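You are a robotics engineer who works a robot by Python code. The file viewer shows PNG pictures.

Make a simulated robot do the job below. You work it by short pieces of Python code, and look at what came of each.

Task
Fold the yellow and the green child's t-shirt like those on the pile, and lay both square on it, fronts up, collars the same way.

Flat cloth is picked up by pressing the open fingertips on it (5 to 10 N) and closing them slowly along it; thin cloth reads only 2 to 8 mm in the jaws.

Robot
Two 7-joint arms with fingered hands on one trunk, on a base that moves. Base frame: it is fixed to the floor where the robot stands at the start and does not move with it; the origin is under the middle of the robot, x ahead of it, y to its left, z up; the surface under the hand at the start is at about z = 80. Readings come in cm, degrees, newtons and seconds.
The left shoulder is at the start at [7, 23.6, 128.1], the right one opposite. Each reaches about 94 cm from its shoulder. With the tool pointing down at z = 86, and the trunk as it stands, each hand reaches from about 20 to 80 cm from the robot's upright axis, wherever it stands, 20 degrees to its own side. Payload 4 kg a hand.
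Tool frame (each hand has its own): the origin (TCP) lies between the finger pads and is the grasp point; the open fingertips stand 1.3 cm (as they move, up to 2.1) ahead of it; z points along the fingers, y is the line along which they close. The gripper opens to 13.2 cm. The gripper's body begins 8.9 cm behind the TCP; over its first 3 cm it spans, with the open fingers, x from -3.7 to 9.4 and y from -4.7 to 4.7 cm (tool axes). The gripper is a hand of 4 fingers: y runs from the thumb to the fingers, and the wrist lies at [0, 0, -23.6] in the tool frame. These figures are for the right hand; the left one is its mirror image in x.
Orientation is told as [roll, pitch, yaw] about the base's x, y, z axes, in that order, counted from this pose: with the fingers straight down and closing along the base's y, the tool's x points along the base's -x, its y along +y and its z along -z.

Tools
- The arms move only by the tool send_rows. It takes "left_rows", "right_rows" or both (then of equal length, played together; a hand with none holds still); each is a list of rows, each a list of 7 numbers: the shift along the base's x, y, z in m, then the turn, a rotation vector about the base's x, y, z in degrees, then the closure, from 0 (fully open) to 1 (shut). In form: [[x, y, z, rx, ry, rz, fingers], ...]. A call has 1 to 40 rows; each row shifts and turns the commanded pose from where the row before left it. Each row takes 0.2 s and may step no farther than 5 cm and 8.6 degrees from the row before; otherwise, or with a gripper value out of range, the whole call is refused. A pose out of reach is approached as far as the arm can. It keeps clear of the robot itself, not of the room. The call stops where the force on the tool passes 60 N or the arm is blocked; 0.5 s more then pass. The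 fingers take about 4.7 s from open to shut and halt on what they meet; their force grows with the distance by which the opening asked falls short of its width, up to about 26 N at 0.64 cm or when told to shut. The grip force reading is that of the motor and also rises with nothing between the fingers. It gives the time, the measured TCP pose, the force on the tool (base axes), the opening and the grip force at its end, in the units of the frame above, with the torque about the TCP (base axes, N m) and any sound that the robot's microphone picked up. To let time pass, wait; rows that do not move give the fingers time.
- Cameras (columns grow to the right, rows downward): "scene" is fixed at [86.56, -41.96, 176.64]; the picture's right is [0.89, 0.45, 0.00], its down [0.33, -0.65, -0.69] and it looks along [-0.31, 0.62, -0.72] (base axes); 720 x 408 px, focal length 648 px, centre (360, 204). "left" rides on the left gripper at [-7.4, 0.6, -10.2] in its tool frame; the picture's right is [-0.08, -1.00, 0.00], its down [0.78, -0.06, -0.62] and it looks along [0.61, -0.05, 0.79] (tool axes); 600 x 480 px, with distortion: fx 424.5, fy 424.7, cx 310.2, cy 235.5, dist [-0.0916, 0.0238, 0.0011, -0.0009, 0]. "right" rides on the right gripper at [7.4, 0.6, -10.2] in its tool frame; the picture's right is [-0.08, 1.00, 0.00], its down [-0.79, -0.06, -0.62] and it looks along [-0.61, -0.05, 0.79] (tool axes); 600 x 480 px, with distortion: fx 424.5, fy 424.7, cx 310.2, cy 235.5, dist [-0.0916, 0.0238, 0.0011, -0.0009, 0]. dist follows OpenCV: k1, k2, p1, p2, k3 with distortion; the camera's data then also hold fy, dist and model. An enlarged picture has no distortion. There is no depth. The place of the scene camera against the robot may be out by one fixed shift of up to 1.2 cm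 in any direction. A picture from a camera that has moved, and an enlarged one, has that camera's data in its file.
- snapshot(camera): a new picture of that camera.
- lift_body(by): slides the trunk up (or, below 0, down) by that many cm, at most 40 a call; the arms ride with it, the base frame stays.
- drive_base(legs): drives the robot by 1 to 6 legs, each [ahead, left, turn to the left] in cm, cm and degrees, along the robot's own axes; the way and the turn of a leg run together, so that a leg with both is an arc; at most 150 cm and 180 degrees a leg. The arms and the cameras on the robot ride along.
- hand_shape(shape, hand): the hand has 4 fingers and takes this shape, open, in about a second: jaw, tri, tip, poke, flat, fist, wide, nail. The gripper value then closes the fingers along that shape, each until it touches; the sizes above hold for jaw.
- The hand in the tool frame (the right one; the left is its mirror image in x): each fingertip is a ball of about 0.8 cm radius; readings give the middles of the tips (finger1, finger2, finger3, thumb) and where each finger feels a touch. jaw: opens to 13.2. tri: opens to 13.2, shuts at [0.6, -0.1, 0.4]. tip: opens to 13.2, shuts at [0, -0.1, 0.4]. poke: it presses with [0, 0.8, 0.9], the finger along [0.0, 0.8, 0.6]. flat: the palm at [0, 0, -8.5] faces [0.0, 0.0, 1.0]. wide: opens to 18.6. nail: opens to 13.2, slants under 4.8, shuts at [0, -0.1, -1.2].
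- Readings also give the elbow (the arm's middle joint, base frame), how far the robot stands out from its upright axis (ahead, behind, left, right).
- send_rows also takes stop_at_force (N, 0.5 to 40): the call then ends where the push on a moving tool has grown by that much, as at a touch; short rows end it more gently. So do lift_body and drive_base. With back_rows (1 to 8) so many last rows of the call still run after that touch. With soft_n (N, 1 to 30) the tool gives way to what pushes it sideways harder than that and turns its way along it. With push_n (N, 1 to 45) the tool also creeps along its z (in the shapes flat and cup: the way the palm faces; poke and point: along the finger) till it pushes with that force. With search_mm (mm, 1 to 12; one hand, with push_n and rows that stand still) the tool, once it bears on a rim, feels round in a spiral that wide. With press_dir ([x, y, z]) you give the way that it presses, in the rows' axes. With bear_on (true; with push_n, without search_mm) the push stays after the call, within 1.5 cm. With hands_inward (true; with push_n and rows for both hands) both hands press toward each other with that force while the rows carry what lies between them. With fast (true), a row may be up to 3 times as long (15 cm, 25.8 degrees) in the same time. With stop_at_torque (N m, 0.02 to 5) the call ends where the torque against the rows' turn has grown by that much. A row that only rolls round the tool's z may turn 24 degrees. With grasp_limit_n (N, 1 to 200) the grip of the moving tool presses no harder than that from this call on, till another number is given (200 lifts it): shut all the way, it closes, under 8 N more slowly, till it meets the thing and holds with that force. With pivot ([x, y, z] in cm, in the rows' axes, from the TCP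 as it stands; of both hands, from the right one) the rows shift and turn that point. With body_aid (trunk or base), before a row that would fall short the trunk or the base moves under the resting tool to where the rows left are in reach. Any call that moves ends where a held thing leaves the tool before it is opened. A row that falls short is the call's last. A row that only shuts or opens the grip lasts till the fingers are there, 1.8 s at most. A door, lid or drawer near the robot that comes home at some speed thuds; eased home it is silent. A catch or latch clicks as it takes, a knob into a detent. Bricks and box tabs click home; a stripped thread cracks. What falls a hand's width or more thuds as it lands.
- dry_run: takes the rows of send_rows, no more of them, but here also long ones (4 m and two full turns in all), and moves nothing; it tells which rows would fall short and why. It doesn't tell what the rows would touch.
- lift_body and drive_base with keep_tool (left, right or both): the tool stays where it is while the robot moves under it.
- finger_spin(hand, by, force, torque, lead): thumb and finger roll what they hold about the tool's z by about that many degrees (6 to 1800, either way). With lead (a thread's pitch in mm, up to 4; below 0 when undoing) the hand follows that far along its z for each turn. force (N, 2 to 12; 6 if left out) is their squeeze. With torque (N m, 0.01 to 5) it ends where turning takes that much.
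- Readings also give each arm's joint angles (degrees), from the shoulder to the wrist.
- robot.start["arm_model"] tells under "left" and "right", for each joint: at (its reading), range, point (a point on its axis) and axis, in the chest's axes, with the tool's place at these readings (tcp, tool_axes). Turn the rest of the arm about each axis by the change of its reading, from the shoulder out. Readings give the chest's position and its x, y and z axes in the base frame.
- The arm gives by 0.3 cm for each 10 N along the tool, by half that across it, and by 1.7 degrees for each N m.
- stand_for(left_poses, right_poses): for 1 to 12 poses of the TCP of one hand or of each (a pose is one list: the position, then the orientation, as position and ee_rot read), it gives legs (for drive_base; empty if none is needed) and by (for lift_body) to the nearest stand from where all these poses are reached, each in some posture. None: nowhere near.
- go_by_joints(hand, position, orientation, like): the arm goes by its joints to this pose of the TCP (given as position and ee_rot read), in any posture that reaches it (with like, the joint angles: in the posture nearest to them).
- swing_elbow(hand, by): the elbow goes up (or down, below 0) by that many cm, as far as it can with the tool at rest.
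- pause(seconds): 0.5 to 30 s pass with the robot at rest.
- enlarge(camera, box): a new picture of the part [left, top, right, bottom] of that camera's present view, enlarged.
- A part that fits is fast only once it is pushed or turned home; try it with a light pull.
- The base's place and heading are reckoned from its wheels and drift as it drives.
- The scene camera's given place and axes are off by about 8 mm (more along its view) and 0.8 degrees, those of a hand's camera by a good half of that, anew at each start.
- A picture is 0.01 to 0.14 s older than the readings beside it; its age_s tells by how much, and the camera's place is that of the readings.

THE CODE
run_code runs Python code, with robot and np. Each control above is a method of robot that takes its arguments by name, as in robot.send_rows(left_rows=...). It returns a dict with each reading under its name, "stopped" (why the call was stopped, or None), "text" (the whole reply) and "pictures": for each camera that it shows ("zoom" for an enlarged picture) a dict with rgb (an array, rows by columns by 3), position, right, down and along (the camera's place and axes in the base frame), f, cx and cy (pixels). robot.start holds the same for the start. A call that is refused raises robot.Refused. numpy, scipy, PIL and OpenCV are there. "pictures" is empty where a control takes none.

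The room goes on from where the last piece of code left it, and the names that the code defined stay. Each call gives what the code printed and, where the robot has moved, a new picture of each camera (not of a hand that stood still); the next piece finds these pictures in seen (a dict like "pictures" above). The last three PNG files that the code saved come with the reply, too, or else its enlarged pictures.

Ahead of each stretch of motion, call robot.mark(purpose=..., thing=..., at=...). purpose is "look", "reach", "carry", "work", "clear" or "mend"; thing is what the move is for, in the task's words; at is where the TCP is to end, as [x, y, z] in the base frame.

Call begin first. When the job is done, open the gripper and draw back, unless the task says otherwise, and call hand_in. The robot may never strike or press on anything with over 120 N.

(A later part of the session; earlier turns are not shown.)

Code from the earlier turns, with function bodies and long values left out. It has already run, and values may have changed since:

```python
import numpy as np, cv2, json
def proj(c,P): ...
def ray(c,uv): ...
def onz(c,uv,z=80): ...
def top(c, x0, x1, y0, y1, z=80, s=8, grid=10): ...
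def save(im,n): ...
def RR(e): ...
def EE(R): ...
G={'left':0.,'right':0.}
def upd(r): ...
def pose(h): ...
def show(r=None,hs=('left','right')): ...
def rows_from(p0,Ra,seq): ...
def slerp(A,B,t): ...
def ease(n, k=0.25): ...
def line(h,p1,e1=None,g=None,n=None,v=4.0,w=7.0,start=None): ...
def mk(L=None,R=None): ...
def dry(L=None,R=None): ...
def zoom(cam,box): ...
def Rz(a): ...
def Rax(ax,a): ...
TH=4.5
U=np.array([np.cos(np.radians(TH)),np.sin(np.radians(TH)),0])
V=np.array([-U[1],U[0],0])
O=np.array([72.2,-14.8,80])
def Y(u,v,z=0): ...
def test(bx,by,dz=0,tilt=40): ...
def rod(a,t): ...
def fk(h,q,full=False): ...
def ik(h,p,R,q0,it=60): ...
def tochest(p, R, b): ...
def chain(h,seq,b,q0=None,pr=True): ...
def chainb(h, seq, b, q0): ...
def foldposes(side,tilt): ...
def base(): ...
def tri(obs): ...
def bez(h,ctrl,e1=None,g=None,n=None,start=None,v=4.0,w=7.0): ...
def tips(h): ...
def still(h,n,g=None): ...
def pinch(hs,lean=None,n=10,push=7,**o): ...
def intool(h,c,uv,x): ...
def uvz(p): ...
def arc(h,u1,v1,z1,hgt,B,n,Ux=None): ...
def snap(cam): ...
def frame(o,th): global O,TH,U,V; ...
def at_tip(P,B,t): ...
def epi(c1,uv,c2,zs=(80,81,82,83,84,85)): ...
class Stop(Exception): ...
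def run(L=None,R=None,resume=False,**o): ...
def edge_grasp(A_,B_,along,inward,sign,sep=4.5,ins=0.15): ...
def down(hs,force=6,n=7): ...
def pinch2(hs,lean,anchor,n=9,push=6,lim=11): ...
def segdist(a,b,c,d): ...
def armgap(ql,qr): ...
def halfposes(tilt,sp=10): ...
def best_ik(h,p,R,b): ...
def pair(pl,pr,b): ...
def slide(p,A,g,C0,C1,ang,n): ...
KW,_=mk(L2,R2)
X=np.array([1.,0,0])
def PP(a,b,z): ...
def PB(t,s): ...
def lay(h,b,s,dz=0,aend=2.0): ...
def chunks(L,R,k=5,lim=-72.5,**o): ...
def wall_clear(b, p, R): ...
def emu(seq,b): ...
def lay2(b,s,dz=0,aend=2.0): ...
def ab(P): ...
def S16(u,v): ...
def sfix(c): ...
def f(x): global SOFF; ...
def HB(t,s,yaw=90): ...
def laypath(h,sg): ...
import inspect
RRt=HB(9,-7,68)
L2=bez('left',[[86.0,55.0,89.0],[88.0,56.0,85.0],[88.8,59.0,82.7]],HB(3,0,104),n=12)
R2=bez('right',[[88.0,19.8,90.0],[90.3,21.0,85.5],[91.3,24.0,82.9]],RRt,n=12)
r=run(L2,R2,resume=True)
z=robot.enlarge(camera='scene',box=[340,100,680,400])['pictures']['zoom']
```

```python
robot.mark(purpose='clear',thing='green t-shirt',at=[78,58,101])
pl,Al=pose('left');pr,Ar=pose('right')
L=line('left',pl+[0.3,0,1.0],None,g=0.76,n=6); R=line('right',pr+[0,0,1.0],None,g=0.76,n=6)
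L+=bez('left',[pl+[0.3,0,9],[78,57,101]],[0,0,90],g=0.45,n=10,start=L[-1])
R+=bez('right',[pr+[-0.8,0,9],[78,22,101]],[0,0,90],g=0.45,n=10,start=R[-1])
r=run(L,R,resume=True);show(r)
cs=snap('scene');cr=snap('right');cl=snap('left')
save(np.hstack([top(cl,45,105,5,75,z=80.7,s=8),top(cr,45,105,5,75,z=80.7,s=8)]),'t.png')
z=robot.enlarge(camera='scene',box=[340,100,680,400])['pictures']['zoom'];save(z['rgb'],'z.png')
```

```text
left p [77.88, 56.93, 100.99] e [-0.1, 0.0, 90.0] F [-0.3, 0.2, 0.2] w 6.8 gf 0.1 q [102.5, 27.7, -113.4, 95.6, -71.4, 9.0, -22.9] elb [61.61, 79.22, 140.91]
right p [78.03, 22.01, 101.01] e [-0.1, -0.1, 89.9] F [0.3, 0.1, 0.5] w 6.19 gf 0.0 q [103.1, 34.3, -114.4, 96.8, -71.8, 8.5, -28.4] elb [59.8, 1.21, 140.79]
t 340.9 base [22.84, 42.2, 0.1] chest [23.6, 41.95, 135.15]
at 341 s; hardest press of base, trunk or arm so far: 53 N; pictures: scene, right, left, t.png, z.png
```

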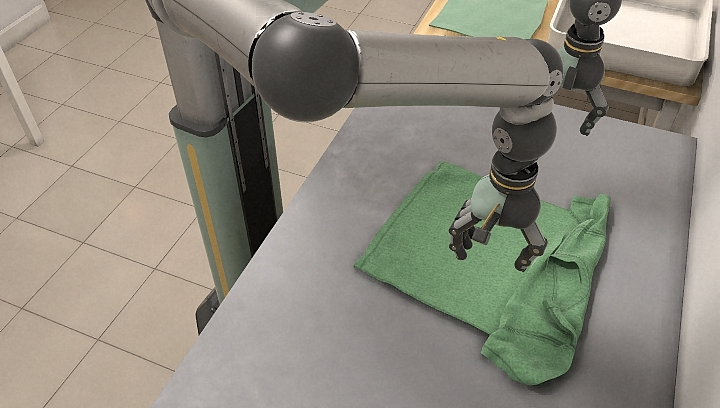

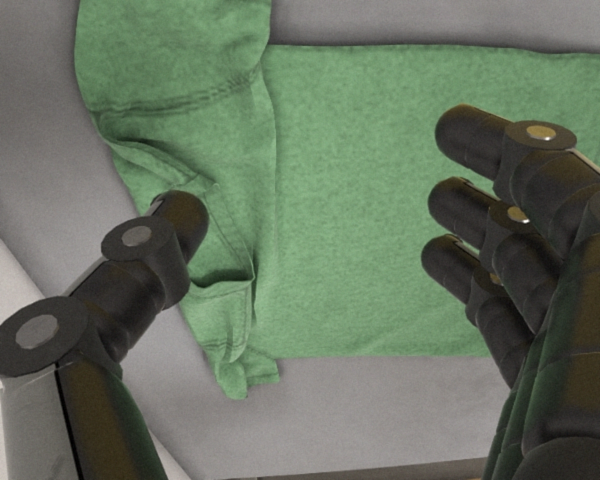

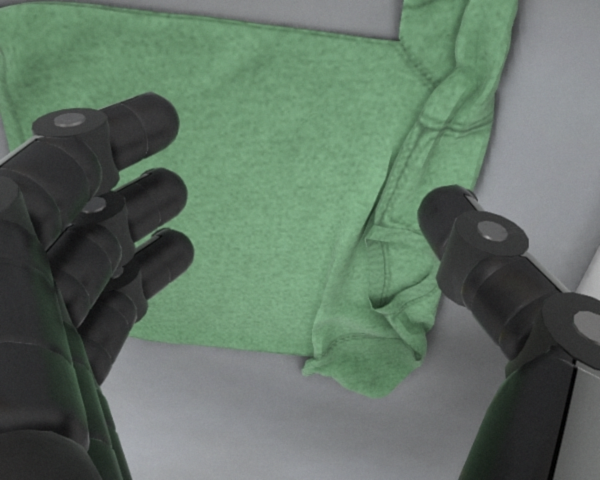

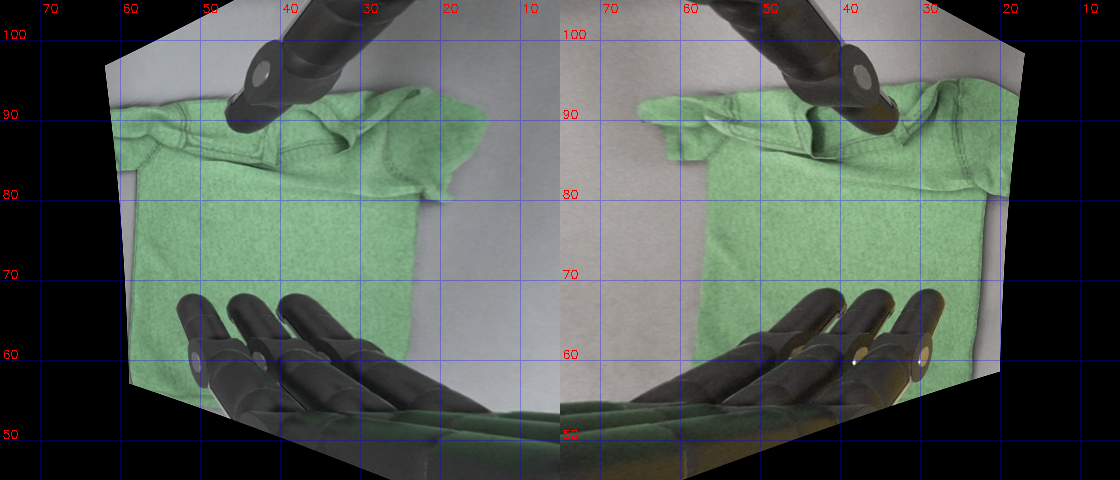

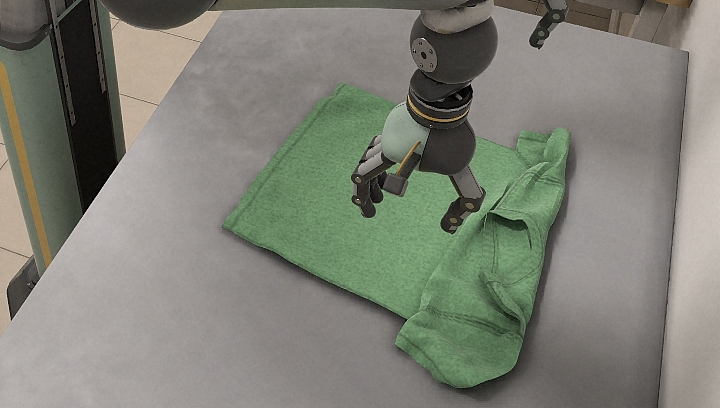

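```python
z=robot.enlarge(camera='scene',box=[460,180,640,395])['pictures']['zoom'];save(z['rgb'],'z.png')
z1=robot.enlarge(camera='left',box=[290,0,560,410])['pictures']['zoom'];z2=robot.enlarge(camera='right',box=[50,0,320,410])['pictures']['zoom']
save(np.hstack([z1['rgb'],z2['rgb']]),'zz.png');print(z1['rgb'].shape)
save(np.vstack([top(c,76,102,8,72,z=81.5,s=16,grid=5) for c in(cl,cr,sfix(z))]),'t.png')
```

```text
(479, 600, 3)
at 341 s; hardest press of base, trunk or arm so far: 53 N; pictures: z.png, zz.png, t.png
```

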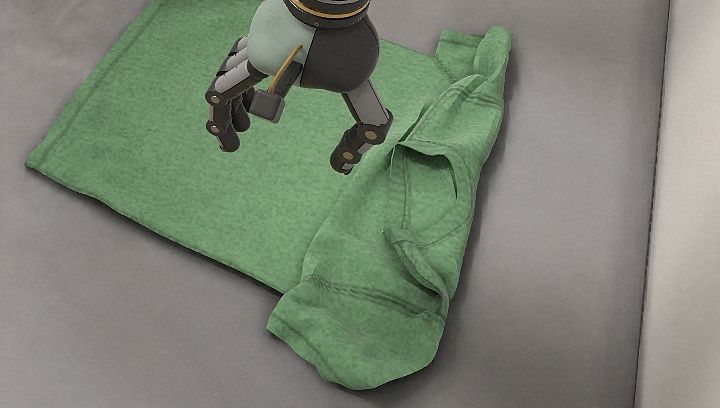

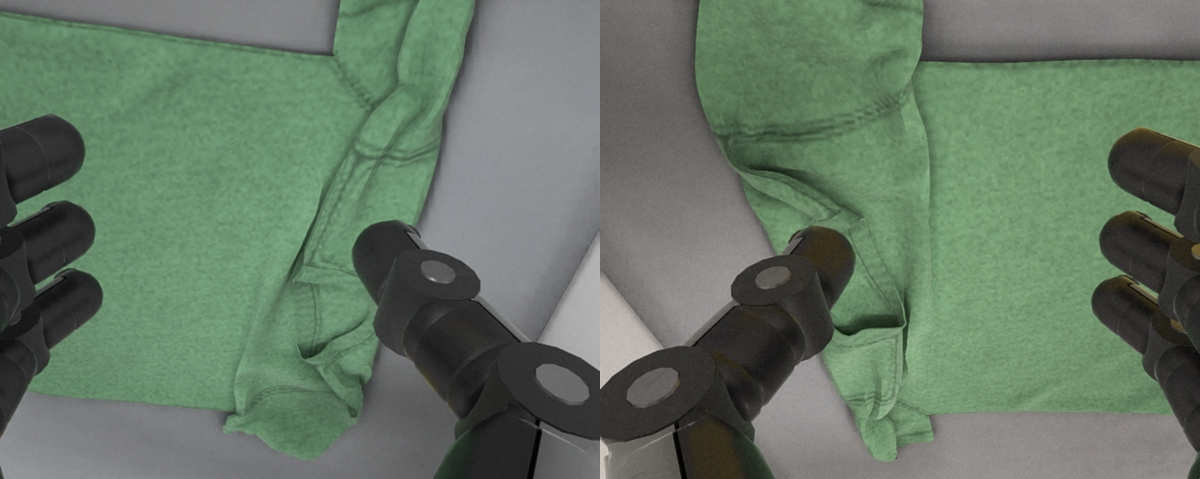

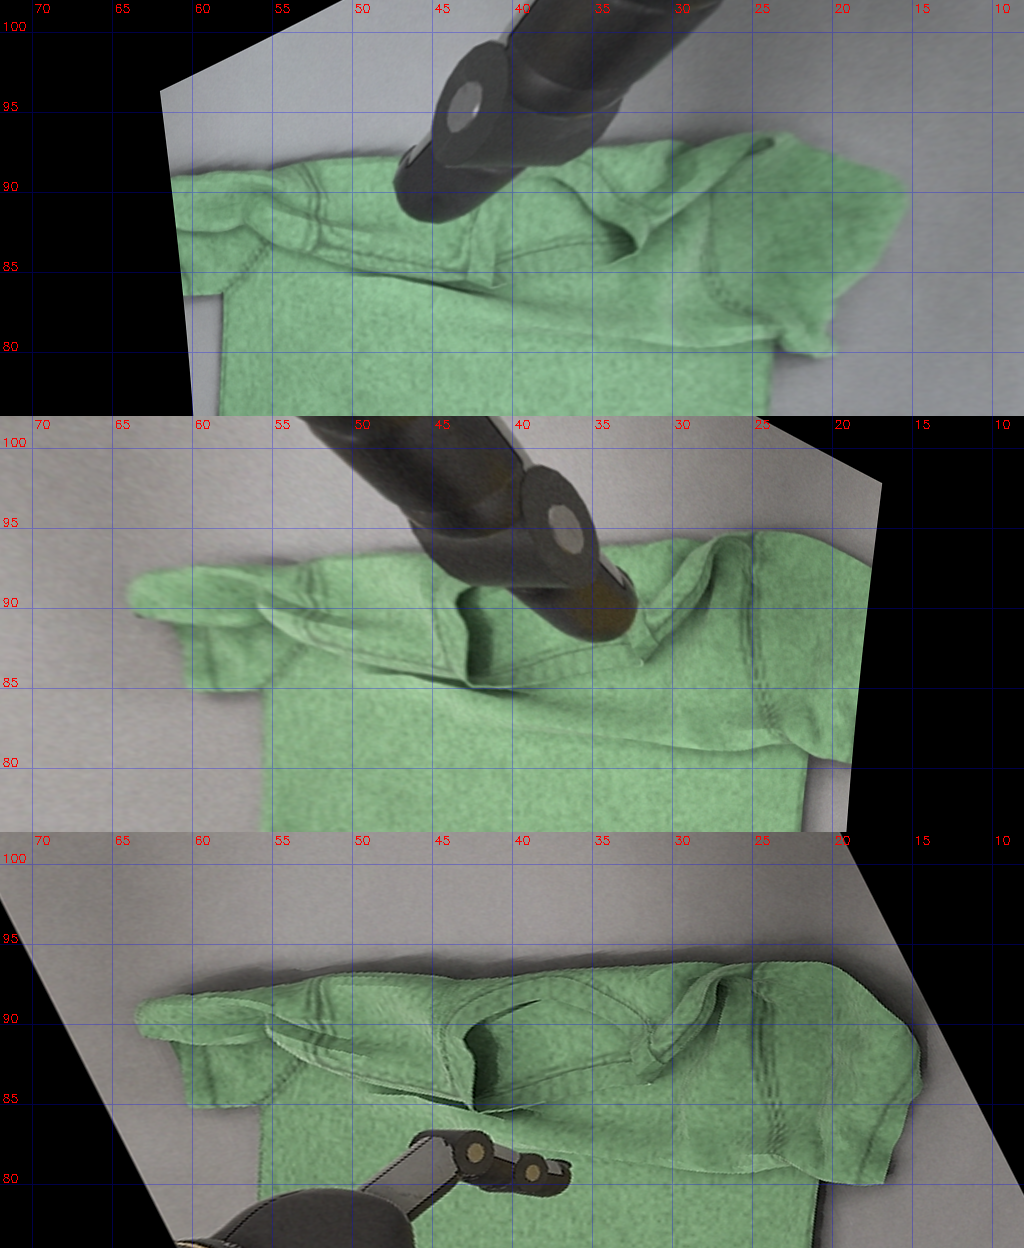

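```python
print(O,TH,U,V);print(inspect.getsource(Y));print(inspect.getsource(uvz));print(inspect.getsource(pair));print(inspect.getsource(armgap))
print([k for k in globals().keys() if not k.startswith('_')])
zf=sfix(z)
print('left collar pt',tri([(zf,(394,146)),(z1,(293,280)),(z2,(303,328))]))
print('right collar pt',tri([(zf,(383,232)),(z1,(302,358))]))
for uv in[(26,164)]:print(onz(zf,uv,80.5))
save(top(sfix(cs),40,105,5,75,z=80.5,s=10),'t.png')
```

```text
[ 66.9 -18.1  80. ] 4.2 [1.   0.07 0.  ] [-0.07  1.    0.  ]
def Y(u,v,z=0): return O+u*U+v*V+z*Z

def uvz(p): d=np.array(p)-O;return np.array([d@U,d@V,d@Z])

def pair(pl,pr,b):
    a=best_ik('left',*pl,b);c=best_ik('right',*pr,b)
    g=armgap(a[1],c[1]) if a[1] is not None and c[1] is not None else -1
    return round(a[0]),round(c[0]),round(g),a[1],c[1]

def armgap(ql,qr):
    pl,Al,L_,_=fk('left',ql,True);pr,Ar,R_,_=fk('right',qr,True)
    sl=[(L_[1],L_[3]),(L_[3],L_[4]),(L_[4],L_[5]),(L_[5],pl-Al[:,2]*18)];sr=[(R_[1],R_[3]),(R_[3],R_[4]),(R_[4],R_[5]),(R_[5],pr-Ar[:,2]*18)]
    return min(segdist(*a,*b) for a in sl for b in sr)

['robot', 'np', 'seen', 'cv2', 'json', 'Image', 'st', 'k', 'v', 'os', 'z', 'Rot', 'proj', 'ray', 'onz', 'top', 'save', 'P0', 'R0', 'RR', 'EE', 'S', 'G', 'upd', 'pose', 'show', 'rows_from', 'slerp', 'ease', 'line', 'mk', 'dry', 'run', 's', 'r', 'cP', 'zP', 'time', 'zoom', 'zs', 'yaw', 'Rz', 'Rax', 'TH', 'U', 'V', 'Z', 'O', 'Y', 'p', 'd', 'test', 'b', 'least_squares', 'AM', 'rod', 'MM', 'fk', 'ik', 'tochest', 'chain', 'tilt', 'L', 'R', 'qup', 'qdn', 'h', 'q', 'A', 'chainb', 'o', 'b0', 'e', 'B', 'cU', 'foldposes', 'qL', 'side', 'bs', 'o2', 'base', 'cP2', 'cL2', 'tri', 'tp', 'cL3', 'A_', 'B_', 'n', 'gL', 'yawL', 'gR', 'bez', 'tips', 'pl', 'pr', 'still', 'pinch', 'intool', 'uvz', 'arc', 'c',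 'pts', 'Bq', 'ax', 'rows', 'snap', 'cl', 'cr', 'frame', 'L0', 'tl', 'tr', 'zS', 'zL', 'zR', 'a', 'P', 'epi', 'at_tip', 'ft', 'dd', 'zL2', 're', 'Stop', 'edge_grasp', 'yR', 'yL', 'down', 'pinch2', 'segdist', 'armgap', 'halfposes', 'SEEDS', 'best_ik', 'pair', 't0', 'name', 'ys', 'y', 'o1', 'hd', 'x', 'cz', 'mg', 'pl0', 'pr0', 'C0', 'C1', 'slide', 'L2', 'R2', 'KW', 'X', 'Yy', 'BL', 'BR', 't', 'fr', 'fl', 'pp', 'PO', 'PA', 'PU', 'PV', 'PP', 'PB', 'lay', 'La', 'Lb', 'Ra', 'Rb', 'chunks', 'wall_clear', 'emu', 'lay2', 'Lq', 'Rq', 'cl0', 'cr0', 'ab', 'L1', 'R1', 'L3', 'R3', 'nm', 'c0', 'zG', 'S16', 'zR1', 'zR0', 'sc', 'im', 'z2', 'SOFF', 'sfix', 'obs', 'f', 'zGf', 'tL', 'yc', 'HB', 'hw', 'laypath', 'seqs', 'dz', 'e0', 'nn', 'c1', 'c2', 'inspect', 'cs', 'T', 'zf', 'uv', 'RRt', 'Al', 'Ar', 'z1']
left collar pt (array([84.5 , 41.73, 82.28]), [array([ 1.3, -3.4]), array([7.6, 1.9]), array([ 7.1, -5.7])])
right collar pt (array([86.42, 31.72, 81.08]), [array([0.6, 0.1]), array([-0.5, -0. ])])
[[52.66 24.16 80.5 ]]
at 341 s; hardest press of base, trunk or arm so far: 53 N; pictures: t.png
```

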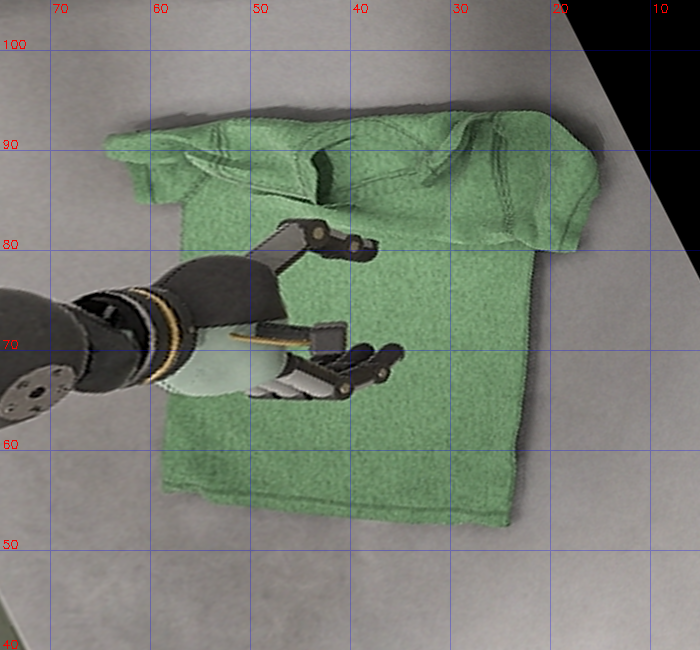

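```python
print(KW)
C0=np.array([77.5,39.3,0]);C1=np.array([65.0,45.0,0]);ANG=94.5
pl0=np.array([76.5,50.0,82.6]);pr0=np.array([61.5,31.0,82.6])
L=bez('left',[[77,51,92],pl0],[0,0,68],g=0.11,n=10);R=bez('right',[[63,29,96],pr0],[0,0,42],g=0.11,n=10)
L2=slide(pl0-[0,0,1.1],RR([0,0,68]),0.11,C0,C1,ANG,26);R2=slide(pr0-[0,0,1.1],RR([0,0,42]),0.11,C0,C1,ANG,26)
dry(L+L2,R+R2)
for i in(0,8,13,18,25): print(L2[i][0].round(1),R2[i][0].round(1),pair(L2[i][:2],R2[i][:2],base()))
```

```text
3, 0.12], [-0.005527173900404989, -0.0018015992619064035, -1.4210854715202004e-16, 6.16366726624674e-18, 2.196993074241595e-17, 2.0927419354838723, 0.12], [-0.007324998928710613, -0.002706974024355979, 0.0, -2.1600155988299157e-18, -5.806259666788622e-17, 2.7903225806451606, 0.12], [-0.009060868651202654, -0.003869526028744765, 1.4210854715202004e-16, 1.2296195268601348e-17, 3.84621741030438e-17, 3.4879032258064524, 0.12], [-0.010690085399546589, -0.0053460331168192, -1.4210854715202004e-16, -1.3756097607216475e-18, -4.46948723478947e-18, 4.185483870967743, 0.12], [-0.01043814942543193, -0.006096872628798486, 1.4210854715202004e-16, -4.438680280990705e-18, 2.510949678902779e-17, 4.185483870967752, 0.12], [-0.010132084951542523, -0.0068273219738084374, -1.4210854715202004e-16, -1.0949849682029412e-17, -3.158306707800704e-17, 4.18548387096774, 0.12], [-0.009773524525522177, -0.0075334849356625, 1.4210854715202004e-16, 4.306620649420861e-17, 3.243999218967665e-17, 4.185483870967745, 0.12], [-0.009364380708379088, -0.008211594841722096, -1.4210854715202004e-16, 2.648781406568295e-17, -4.818028191287458e-18, 4.185483870967746, 0.12], [-0.008906835872886418, -0.00885803465432371, 1.4210854715202004e-16, -1.3690621958450185e-17, -1.0595065241355106e-18, 4.185483870967748, 0.12], [-0.00840333056280805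, -0.00946935626405585, 0.0, -1.0738877497030438e-17, 9.953137217703069e-18, 4.185483870967724, 0.12], [-0.007856550475040863, -0.010042298881971324, 0.0, -3.141643839103328e-17, 5.5682987674116355e-18, 4.185483870967754, 0.12], [-0.007269412134108535, -0.01057380643263226, 1.4210854715202004e-16, 1.3192972155922138e-17, -1.7821952824711292e-18, 4.185483870967739, 0.12], [-0.006645047335423015, -0.011061043855215119, -1.4210854715202004e-16, 8.568809952383294e-18, -7.442871510764579e-18, 4.185483870967753, 0.12], [-0.005986786440290786, -0.01150141222572108, 0.0, 3.0262504315054586e-17, 3.12824830887196e-17, 4.185483870967731, 0.12], [-0.005298140611767437, -0.011892562619635979, 0.0, -6.44100910406631e-18, -2.050967648398889e-17, 4.185483870967747, 0.12], [-0.0045827830861173875, -0.012232408641090764, 0.0, -4.829818543941321e-18, 2.365307501363594e-17, 4.185483870967749, 0.12], [-0.003844529579775724, -0.012519137551695331, 0.0, -4.4883094858190357e-17, -1.4932816758504594e-17, 4.185483870967733, 0.12], [-0.0030873179363179303, -0.012751219939684165, 0.0, 5.376897823986556e-17, 1.0619031424629751e-17, 4.185483870967757, 0.12], [-0.0023151871220076716, -0.012927417877796605, 0.0, -2.24057463069108e-17, 8.083378910627778e-19, 4.185483870967735, 0.12], [-0.0013315831012474177, -0.01086646924402329, 0.0, -6.740390588674868e-18, 1.052471643705042e-17, 3.4879032258064444, 0.12], [-0.0006709667342167336, -0.008730543100255695, 1.4210854715202004e-16, 1.5652165273278613e-17, 3.923595245107507e-18, 2.790322580645171, 0.12], [-0.0002724056182788104, -0.00655848332859688, -1.4210854715202004e-16, 1.8292056345370063e-17, 6.5065561271070534e-18, 2.0927419354838674, 0.12], [-7.157097744794782e-05, -0.0043733413914258, 0.0, -1.847452976717161e-17, -4.558493248319928e-18, 1.3951612903225796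, 0.12]], 'right_rows': [[0.003958946483312076, -0.0002581831713706784, 0.0, -3.818140656798178e-18, -2.027196990763217e-17, 1.3951612903225803, 0.09999999999999998], [0.005912595453092564, -0.0002025093215558016, -1.4210854715202004e-16, -1.1770907827368734e-18, 7.05231602597643e-18, 2.0927419354838723, 0.09999999999999998], [0.007822697384309976, 7.286728545849997e-05, 0.0, 5.4905470944224075e-18, 1.74528377186169e-17, 2.7903225806451615, 0.09999999999999998], [0.00965401864403006, 0.0006366795734776609, 1.4210854715202004e-16, -8.415226030517358e-19, -3.1681291693227625e-17, 3.487903225806452, 0.09999999999999998], [0.011354121446755983, 0.0015515467775458801, -1.4210854715202004e-16, -1.2298083837993716e-18, 3.0340326740778244e-17, 4.185483870967743, 0.09999999999999998], [0.011043842068876729, 0.0023912193429092986, 1.4210854715202004e-16, -7.475982861548858e-18, -5.233075504386858e-18, 4.185483870967746, 0.09999999999999998], [0.01067310626637962, 0.003206006599871536, -1.4210854715202004e-16, 1.2041284673365197e-17, -7.975462317956573e-18, 4.185483870967742, 0.09999999999999998], [0.010243891543720025, 0.003991562473895502, 1.4210854715202004e-16, -1.5933874984695762e-17, 1.1349517363067387e-17, 4.18548387096774, 0.09999999999999998], [0.009758487331864813, 0.004743696810616189, -1.4210854715202004e-16, 1.1687408029949142e-17, 1.1951216509871564e-17, 4.185483870967749, 0.09999999999999998], [0.009219482776467345, 0.005458397726120054, 1.4210854715202004e-16, 8.956244360434318e-18, -3.740172230981134e-17, 4.185483870967747, 0.09999999999999998], [0.008629752927368627, 0.006131853006330444, 0.0, -4.243466471499764e-18, 1.0719711034574006e-17, 4.185483870967726, 0.09999999999999998], [0.007992443403083343, 0.006760470441354789, 0.0, -1.5954250963429839e-18, -3.2959768295946188e-18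, 4.185483870967757, 0.09999999999999998], [0.007310953612072666, 0.007340896986327952, 1.4210854715202004e-16, 2.211960196161471e-17, -2.2216252021014234e-17, 4.1854838709677376, 0.09999999999999998], [0.006588918620303588, 0.007870036646552165, -1.4210854715202004e-16, -2.481720745582846e-17, -5.674022527461919e-18, 4.185483870967753, 0.09999999999999998], [0.005830189761808952, 0.008345066991528753, 0.0, 2.1890917637740705e-17, 5.149973830956861e-19, 4.185483870967729, 0.09999999999999998], [0.005038814095676116, 0.008763454209801127, 0.0, -1.234281767226492e-17, 1.9437027448361646e-17, 4.185483870967747, 0.09999999999999998], [0.0042190128190355836, 0.009122966624302129, 0.0, -1.5347103595408642e-17, -4.597226133638591e-18, 4.185483870967747, 0.09999999999999998], [0.0033751587512020364, 0.009421686596117947, 0.0, 1.3193793888658378e-17, -3.4160641632671596e-19, 4.1854838709677376, 0.09999999999999998], [0.002511753009056008, 0.009658020753172738, 0.0, -4.426370412257737e-19, -4.826235996722392e-18, 4.1854838709677535, 0.09999999999999998], [0.001633400998093606, 0.009830708489273152, 0.0, 1.4864006068220776e-18, -6.041225717750746e-18, 4.185483870967733, 0.09999999999999998], [0.0006826590395193932, 0.008277608795963919, 0.0, -2.3141904253621123e-17, 4.26098096059294e-18, 3.4879032258064444, 0.09999999999999998], [9.938127042374845e-05, 0.006650834772061049, 1.4210854715202004e-16, 3.083049160951301e-17, -9.35393204496822e-18, 2.7903225806451712, 0.09999999999999998], [-0.00018659904459354947, 0.0049921897570057005, -1.4210854715202004e-16, -7.357887990482233e-18, 8.426692541538457e-18, 2.0927419354838674, 0.09999999999999998], [-0.0002487463036970894, 0.003325519209630512, 0.0, -1.6597173125667948e-17, 8.260045318759224e-19, 1.3951612903225799, 0.09999999999999998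]]}
every row is in reach
left fingertips at the last pose, as now bent (base frame): [[51.0, 39.8, 81.0], [53.2, 39.1, 81.0], [55.4, 38.4, 81.0], [55.8, 47.5, 81.1]]
right fingertips at the last pose, as now bent (base frame): [[73.2, 25.0, 80.9], [71.5, 26.6, 81.0], [69.9, 28.2, 80.9], [77.5, 32.9, 81.1]]
[76.1 50.1 81.5] [61.5 30.7 81.5] (21, 19, 24, array([  76.13,   13.53, -111.28,   73.24,  -62.81,   -5.91,  -49.92]), array([  72.07,   28.64, -111.19,  106.45,  -65.33,  -23.15,   32.4 ]))
[67.2 49.9 81.5] [63.9 25.9 81.5] (20, 20, 24, array([  74.71,   19.12, -111.53,   93.01,  -64.06,  -15.56,   -8.74]), array([  72.09,   35.82, -109.76,  104.98,  -64.  ,  -21.46,   -5.49]))
[61.7 48.3 81.5] [67.2 24.7 81.5] (19, 21, 24, array([  73.42,   18.09, -112.7 ,  101.41,  -65.35,  -20.61,   21.31]), array([  73.5 ,   35.51, -109.71,   99.32,  -62.99,  -17.69,  -31.47]))
[57.4 45.9 81.5] [71.  25.9 81.5] (18, 22, 24, array([  72.6 ,   13.9 , -114.37,  105.63,  -66.47,  -23.6 ,   50.92]), array([  75.23,   30.77, -110.45,   91.25,  -62.29,  -13.14,  -54.98]))
[54.4 43.2 81.5] [74.5 29.7 81.5] (17, 20, 22, array([  72.11,    8.27, -115.69,  106.48,  -67.37,  -24.66,   79.64]), array([  74.82,   22.95, -108.63,   81.08,  -63.79,  -10.  ,  -78.3 ]))
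at 341 s; hardest press of base, trunk or arm so far: 53 N; pictures: scene
```

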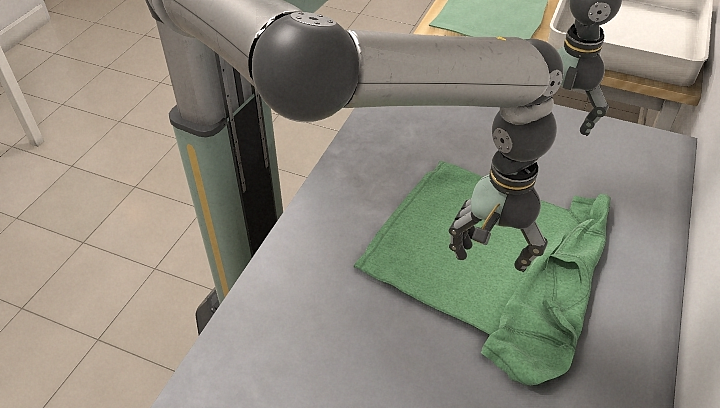

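```python
C0=np.array([77.5,39.3,0]);C1=np.array([65.0,41.0,0]);ANG=-85.5
pl0=np.array([63.5,50.5,82.4]);pr0=np.array([72.5,29.0,82.4])
L=bez('left',[[64,52,96],pl0],[0,0,135],g=0.14,n=10);R=bez('right',[[73,28,94],pr0],[0,0,105],g=0.14,n=10)
L2=slide(pl0-[0,0,.9],RR([0,0,135]),0.14,C0,C1,ANG,24);R2=slide(pr0-[0,0,.9],RR([0,0,105]),0.14,C0,C1,ANG,24)
r=dry(L+L2,R+R2)
for i in(0,12,23): print(L2[i][0].round(1),R2[i][0].round(1),pair(L2[i][:2],R2[i][:2],base())[:3])
if 'every row' in r['text']:
    robot.mark(purpose='reach',thing='green t-shirt, to turn it on the table',at=list(pr0))
    run(L,R);down(['left','right'],4,5);print(tips('left'),tips('right'))
```

```text
every row is in reach
left fingertips at the last pose, as now bent (base frame): [[73.4, 60.4, 81.0], [71.9, 58.7, 81.0], [70.4, 56.9, 81.0], [78.5, 53.0, 81.1]]
right fingertips at the last pose, as now bent (base frame): [[50.7, 48.5, 80.9], [52.8, 49.3, 81.0], [55.0, 50.0, 80.9], [55.8, 41.1, 81.1]]
[63.6 50.9 81.5] [72.1 29.2 81.5] (19, 21, 23)
[69.3 58.1 81.5] [59.7 36.8 81.5] (21, 18, 23)
[75.1 55.8 81.5] [54.3 45.2 81.5] (22, 16, 21)
left z 81.74 F [-0.1, 0.1, 0.1] cop y None cop x None
right z 81.77 F [0.2, 0.4, 0.5] cop y None cop x None
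[[57.35 47.66 81.12]
 [58.99 46.04 81.15]
 [60.5  44.34 81.19]
 [68.14 55.16 81.35]] [[66.83 25.11 81.25]
 [66.21 27.29 81.34]
 [65.64 29.56 81.25]
 [78.91 30.81 81.22]]
at 346 s; hardest press of base, trunk or arm so far: 53 N; pictures: scene, right, left
```

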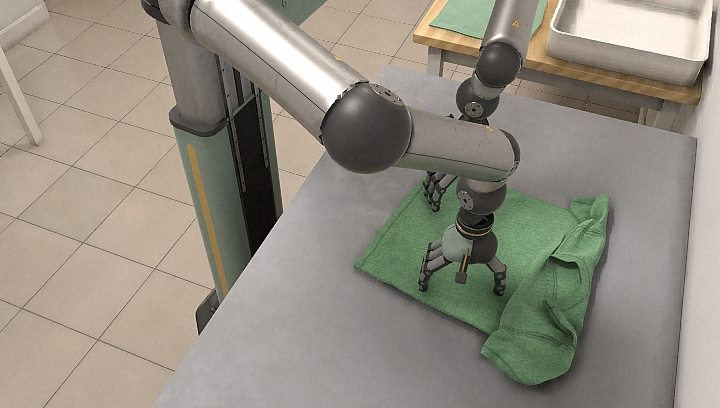

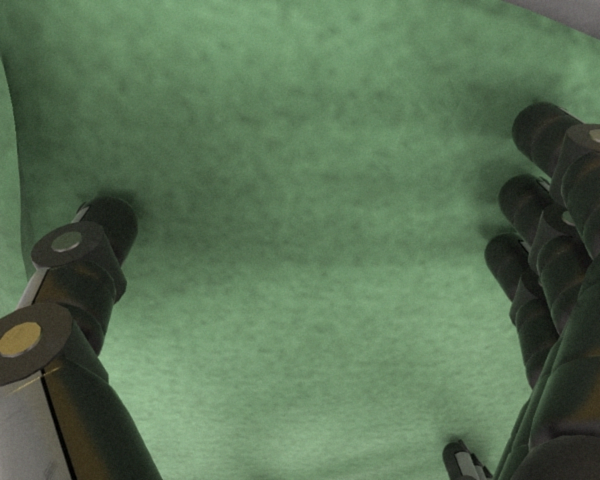

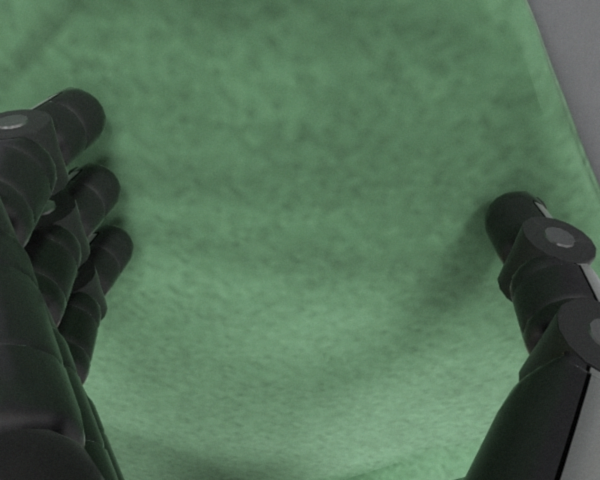

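```python
robot.mark(purpose='work',thing='green t-shirt: turn it on the table',at=[54.3,45.2,81.5])
pl,Al=pose('left');pr,Ar=pose('right')
L2=[(pl,Al,G['left'])]*5+slide(pl,Al,G['left'],C0,C1,ANG,26);R2=[(pr,Ar,G['right'])]*5+slide(pr,Ar,G['right'],C0,C1,ANG,26)
r=run(L2,R2,push_n=4,press_dir=[0,0,-1]);show(r)
cs=snap('scene');save(top(sfix(cs),30,100,5,75,z=80.5,s=10),'t.png')
```

```text
left p [75.1, 55.88, 81.32] e [0.4, 0.1, 49.1] F [-1.5, 0.1, 2.6] w 11.25 gf 0.0 q [86.8, 17.9, -130.0, 84.2, -49.2, 0.9, -63.2] elb [63.71, 73.92, 131.4]
right p [54.4, 45.34, 81.45] e [0.3, 0.1, 19.5] F [0.4, -0.8, 5.5] w 11.36 gf 0.1 q [63.8, 5.0, -105.8, 100.6, -76.8, -29.0, 76.3] elb [61.0, 18.4, 119.1]
t 352.2 base [22.84, 42.2, 0.1] chest [23.49, 42.07, 135.2]
at 352 s; hardest press of base, trunk or arm so far: 53 N; pictures: scene, right, left, t.png
```

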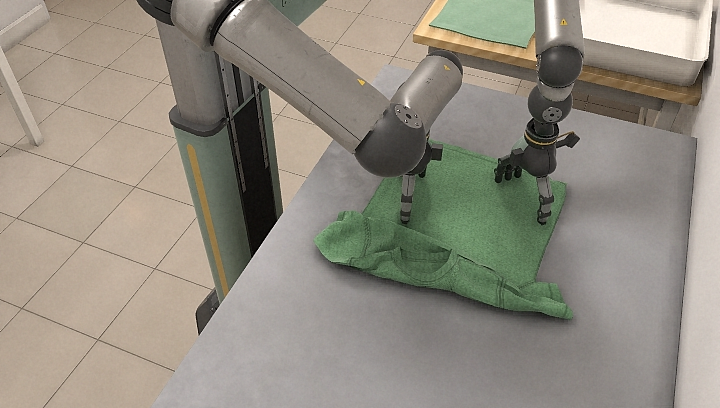

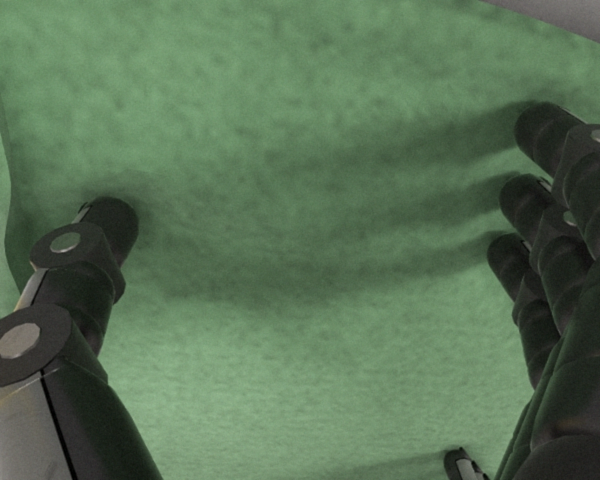

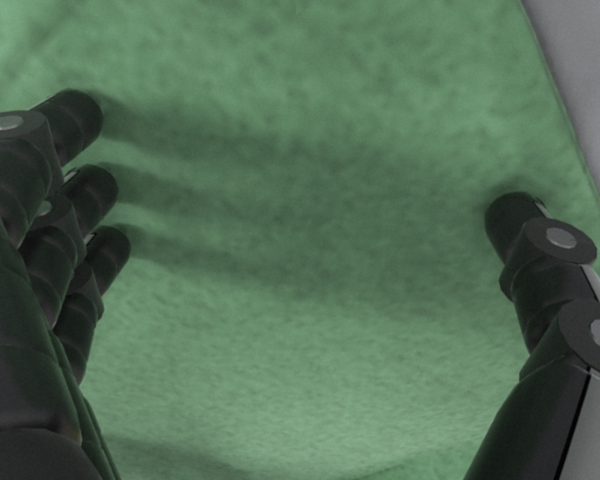

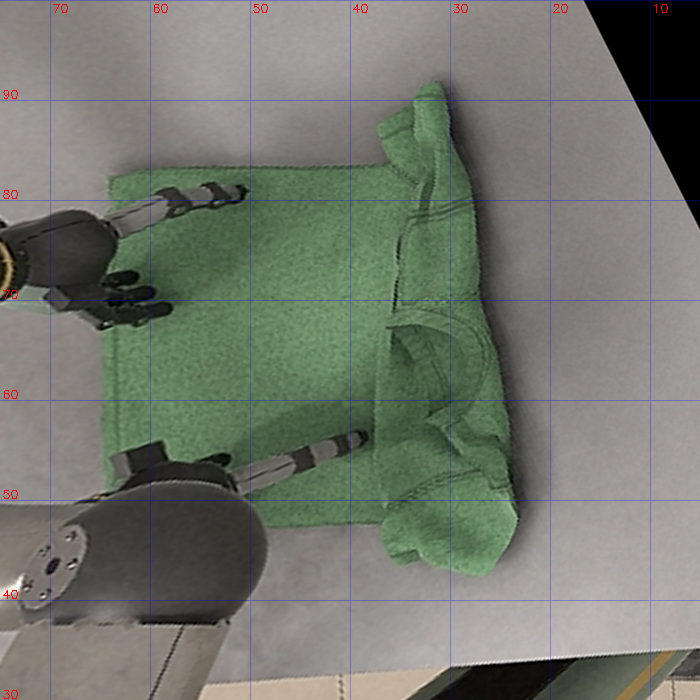

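```python
BS=Rax(X,-25)@RR([0,0,0]);print(BS)
ftool=np.array([0,7.4,0.5])
def tcp_for(f,B,ft=ftool): return np.array(f,float)-B@ft
pr,Ar=pose('right')
p1=tcp_for([70.0,39.0,86.5],BS);print(p1)
R=bez('right',[pr+[0,0,9],p1+[-6,4,4],p1],BS,g=0.0,n=10)
R2=line('right',tcp_for([70,39,81.3],BS),start=R[-1],n=3);R2+=line('right',tcp_for([70,16,81.3],BS),start=R2[-1],n=10)
r=dry(None,R+R2)
print(pair(pose('left'),R[-1][:2],base()),pair(pose('left'),R2[2][:2],base()))
if 'every row' in r['text']:
    robot.mark(purpose='reach',thing='green t-shirt, flopped collar strip',at=list(p1))
    r=run(None,R);show(r);print(tips('right'))
    cr=snap('right');z=robot.enlarge(camera='scene',box=[360,180,600,340])['pictures']['zoom'];save(z['rgb'],'z.png')
    save(top(cr,50,95,15,50,z=81.5,s=16,grid=5),'t.png')
```

```text
[[-1.    0.    0.  ]
 [ 0.    0.91 -0.42]
 [ 0.   -0.42 -0.91]]
[70.   32.5  90.08]
every row is in reach
right fingertips at the last pose, as now bent (base frame): [[67.6, 15.2, 81.5], [69.9, 15.1, 81.6], [72.2, 15.2, 81.5], [69.9, 3.2, 87.2]]
(22, 8, 14, array([  76.23,   22.16, -111.5 ,   79.45,  -61.9 ,   -7.42,  -73.19]), array([  94.19,   -4.5 , -129.52,   85.97,  -75.72,    6.9 ,   88.4 ])) (22, 7, 12, array([  76.23,   22.16, -111.5 ,   79.45,  -61.9 ,   -7.42,  -73.19]), array([  85.2 ,   -4.65, -128.41,   77.74,  -76.82,    0.63,   84.31]))
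left p [75.15, 55.9, 81.35] e [0.3, 0.0, 49.1] F [-0.4, 0.0, 4.0] w 11.49 gf 0.1 q [86.9, 17.9, -130.1, 84.4, -49.1, 0.7, -63.0] elb [63.69, 74.01, 131.4]
right p [69.9, 32.48, 90.0] e [-25.2, 0.1, 0.1] F [0.3, 0.0, 0.6] w 13.06 gf 0.0 q [95.6, -5.8, -130.8, 87.4, -74.2, 8.0, 90.5] elb [64.38, 24.4, 136.48]
t 354.9 base [22.84, 42.2, 0.1] chest [23.56, 42.08, 135.22]
[[67.58 38.97 86.38]
 [69.82 39.   86.41]
 [72.02 39.03 86.39]
 [69.88 25.43 92.81]]
at 355 s; hardest press of base, trunk or arm so far: 53 N; pictures: scene, right, z.png, t.png
```

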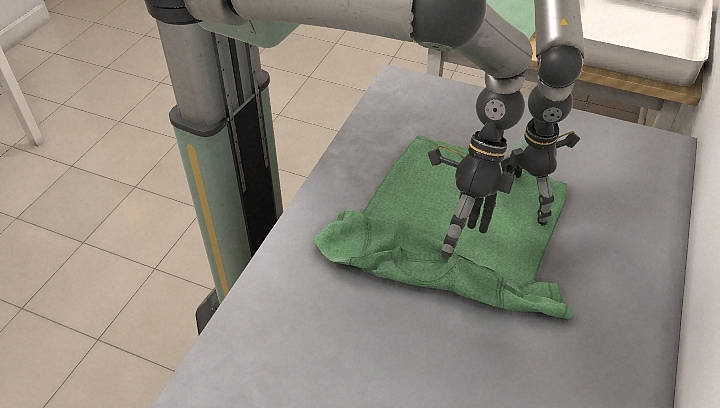

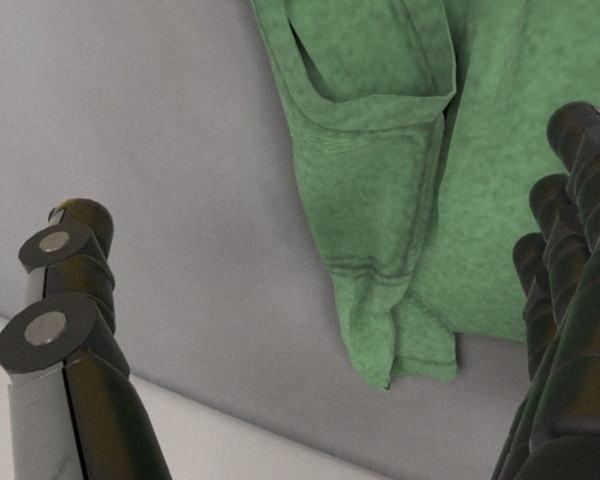

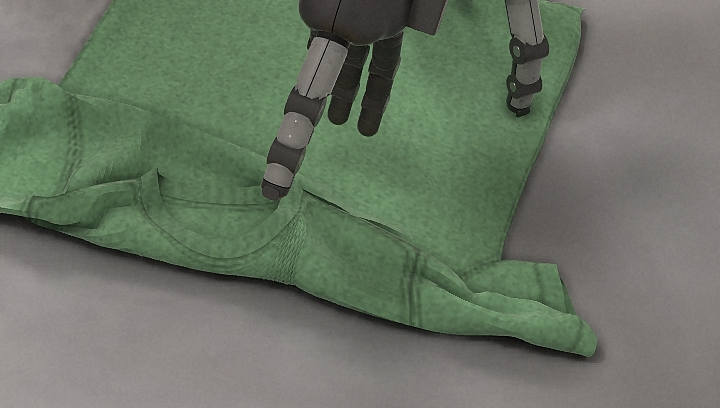

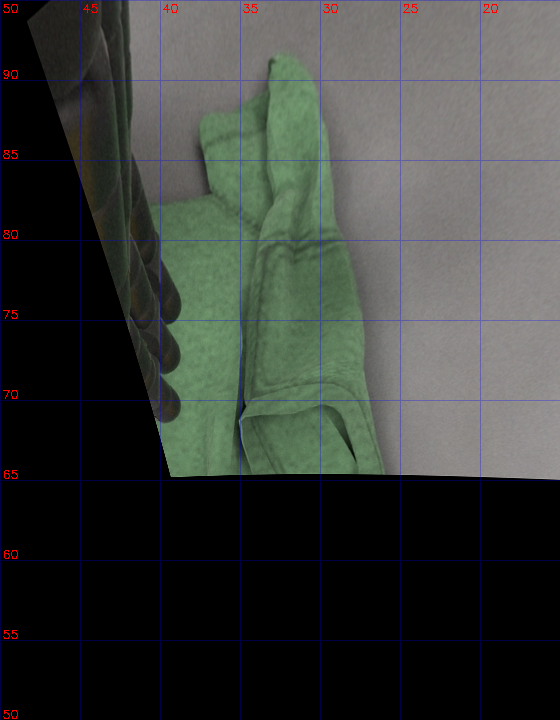

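```python
robot.mark(purpose='work',thing='green t-shirt: smooth the collar strip outward',at=list(tcp_for([71.5,15,83],BS)))
R=bez('right',[tcp_for([71.3,38.5,82],BS),tcp_for([71.5,37.2,81.25],BS)],n=5)
R+=bez('right',[tcp_for([71.5,26,81.2],BS),tcp_for([71.5,19,81.2],BS),tcp_for([71.5,16,81.3],BS),tcp_for([71.5,14,85.5],BS)],start=R[-1],n=16)
r=run(None,R);show(r,['right'])
z=robot.enlarge(camera='scene',box=[300,180,600,380])['pictures']['zoom'];save(z['rgb'],'z.png')
```

```text
right p [71.54, 7.42, 89.02] e [-25.1, 0.0, 0.2] F [0.2, 0.3, 0.6] w 13.19 gf 0.0 q [95.0, 32.3, -132.1, 98.7, -73.2, -12.1, 66.9] elb [60.71, 1.91, 135.8]
t 359.6 base [22.84, 42.2, 0.1] chest [23.58, 41.93, 135.2]
at 360 s; hardest press of base, trunk or arm so far: 53 N; pictures: scene, right, z.png
```

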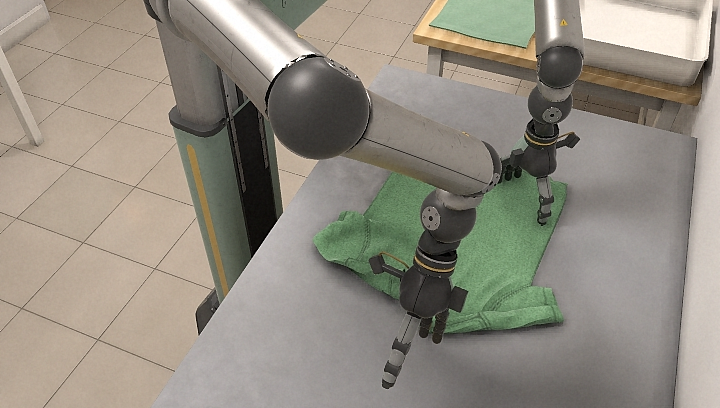

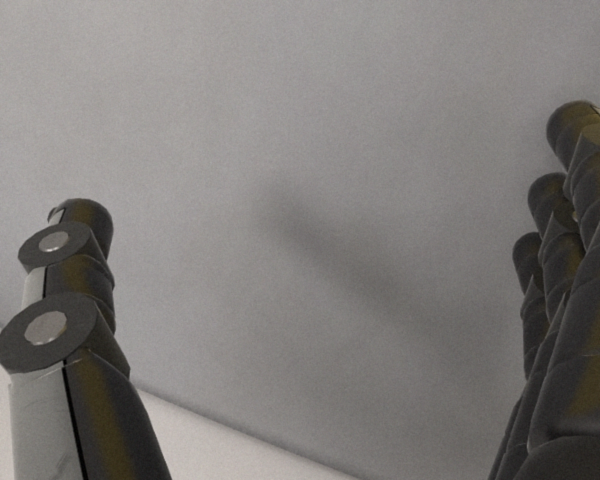

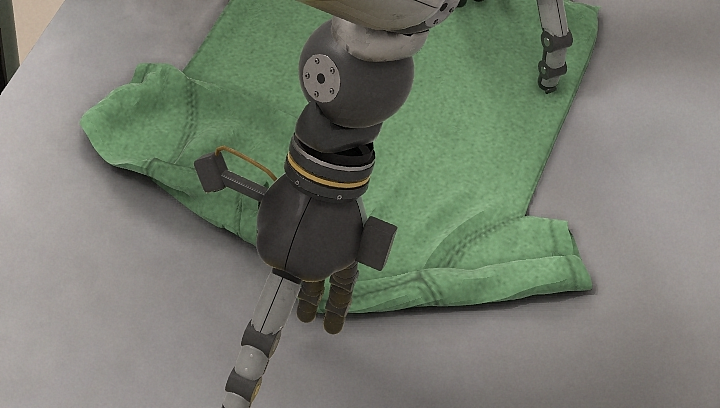

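```python
save(top(sfix(z),35,100,5,55,z=81.0,s=14,grid=5),'t.png')
z2=robot.enlarge(camera='scene',box=[440,270,580,350])['pictures']['zoom'];save(z2['rgb'],'z.png')
```

```text
at 360 s; hardest press of base, trunk or arm so far: 53 N; pictures: t.png, z.png
```

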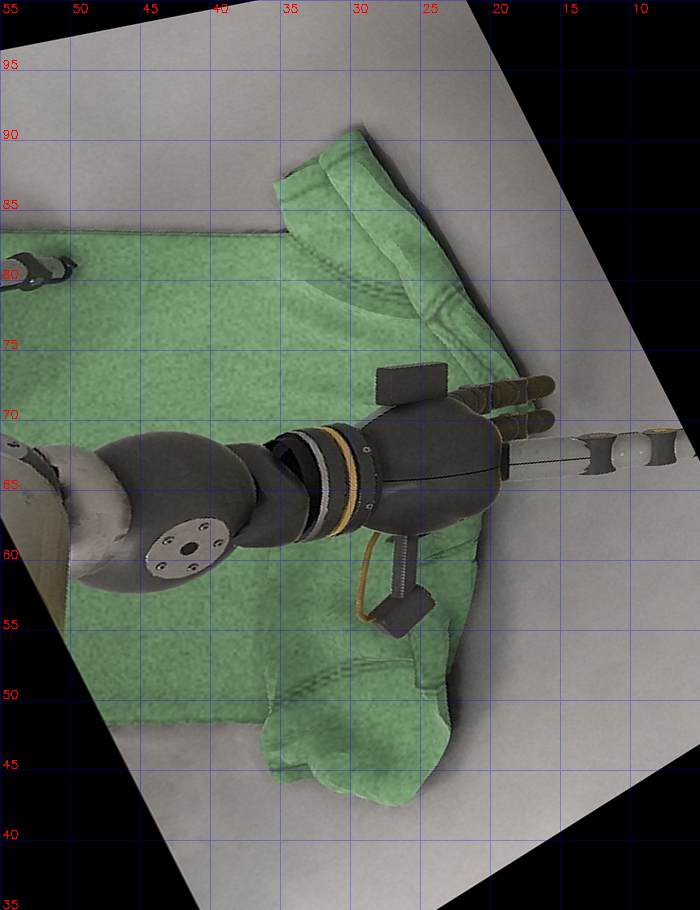

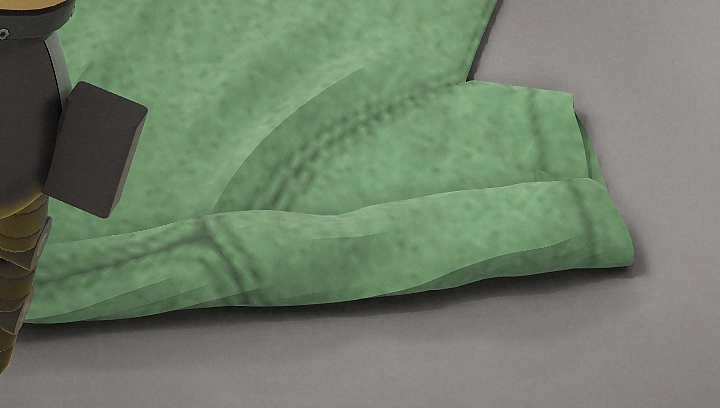

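```python
B2=Rz(30)@BS;d=Rz(30)@np.array([0,-1,0.])
f0=np.array([82.3,32.0,81.3])
robot.mark(purpose='work',thing='green t-shirt: smooth the far sleeve outward',at=list(tcp_for(f0+d*14+[0,0,4],B2)))
R=bez('right',[tcp_for([76,22,91],B2),tcp_for(f0-d*2+[0,0,7],B2),tcp_for(f0,B2)],B2,n=11)
R+=bez('right',[tcp_for(f0+d*7-[0,0,.1],B2),tcp_for(f0+d*11-[0,0,.1],B2),tcp_for(f0+d*13,B2),tcp_for(f0+d*14+[0,0,4],B2)],start=R[-1],n=13)
r=dry(None,R)
if 'every row' in r['text']:
    r=run(None,R);show(r,['right'])
    z=robot.enlarge(camera='scene',box=[300,180,600,380])['pictures']['zoom'];save(z['rgb'],'z.png')
    save(top(sfix(z),35,100,5,55,z=81.0,s=14,grid=5),'t.png')
```

```text
every row is in reach
right fingertips at the last pose, as now bent (base frame): [[87.3, 18.8, 85.3], [89.3, 19.9, 85.3], [91.3, 21.1, 85.3], [96.0, 8.1, 91.7]]
right p [92.55, 14.26, 88.82] e [-25.0, -0.1, 29.9] F [0.5, 0.0, 0.7] w 13.19 gf 0.0 q [84.9, 13.9, -121.1, 52.5, -66.3, -9.7, 13.8] elb [64.11, 12.7, 130.6]
t 364.8 base [22.84, 42.2, 0.1] chest [23.61, 42.0, 135.24]
at 365 s; hardest press of base, trunk or arm so far: 53 N; pictures: scene, right, z.png, t.png
```

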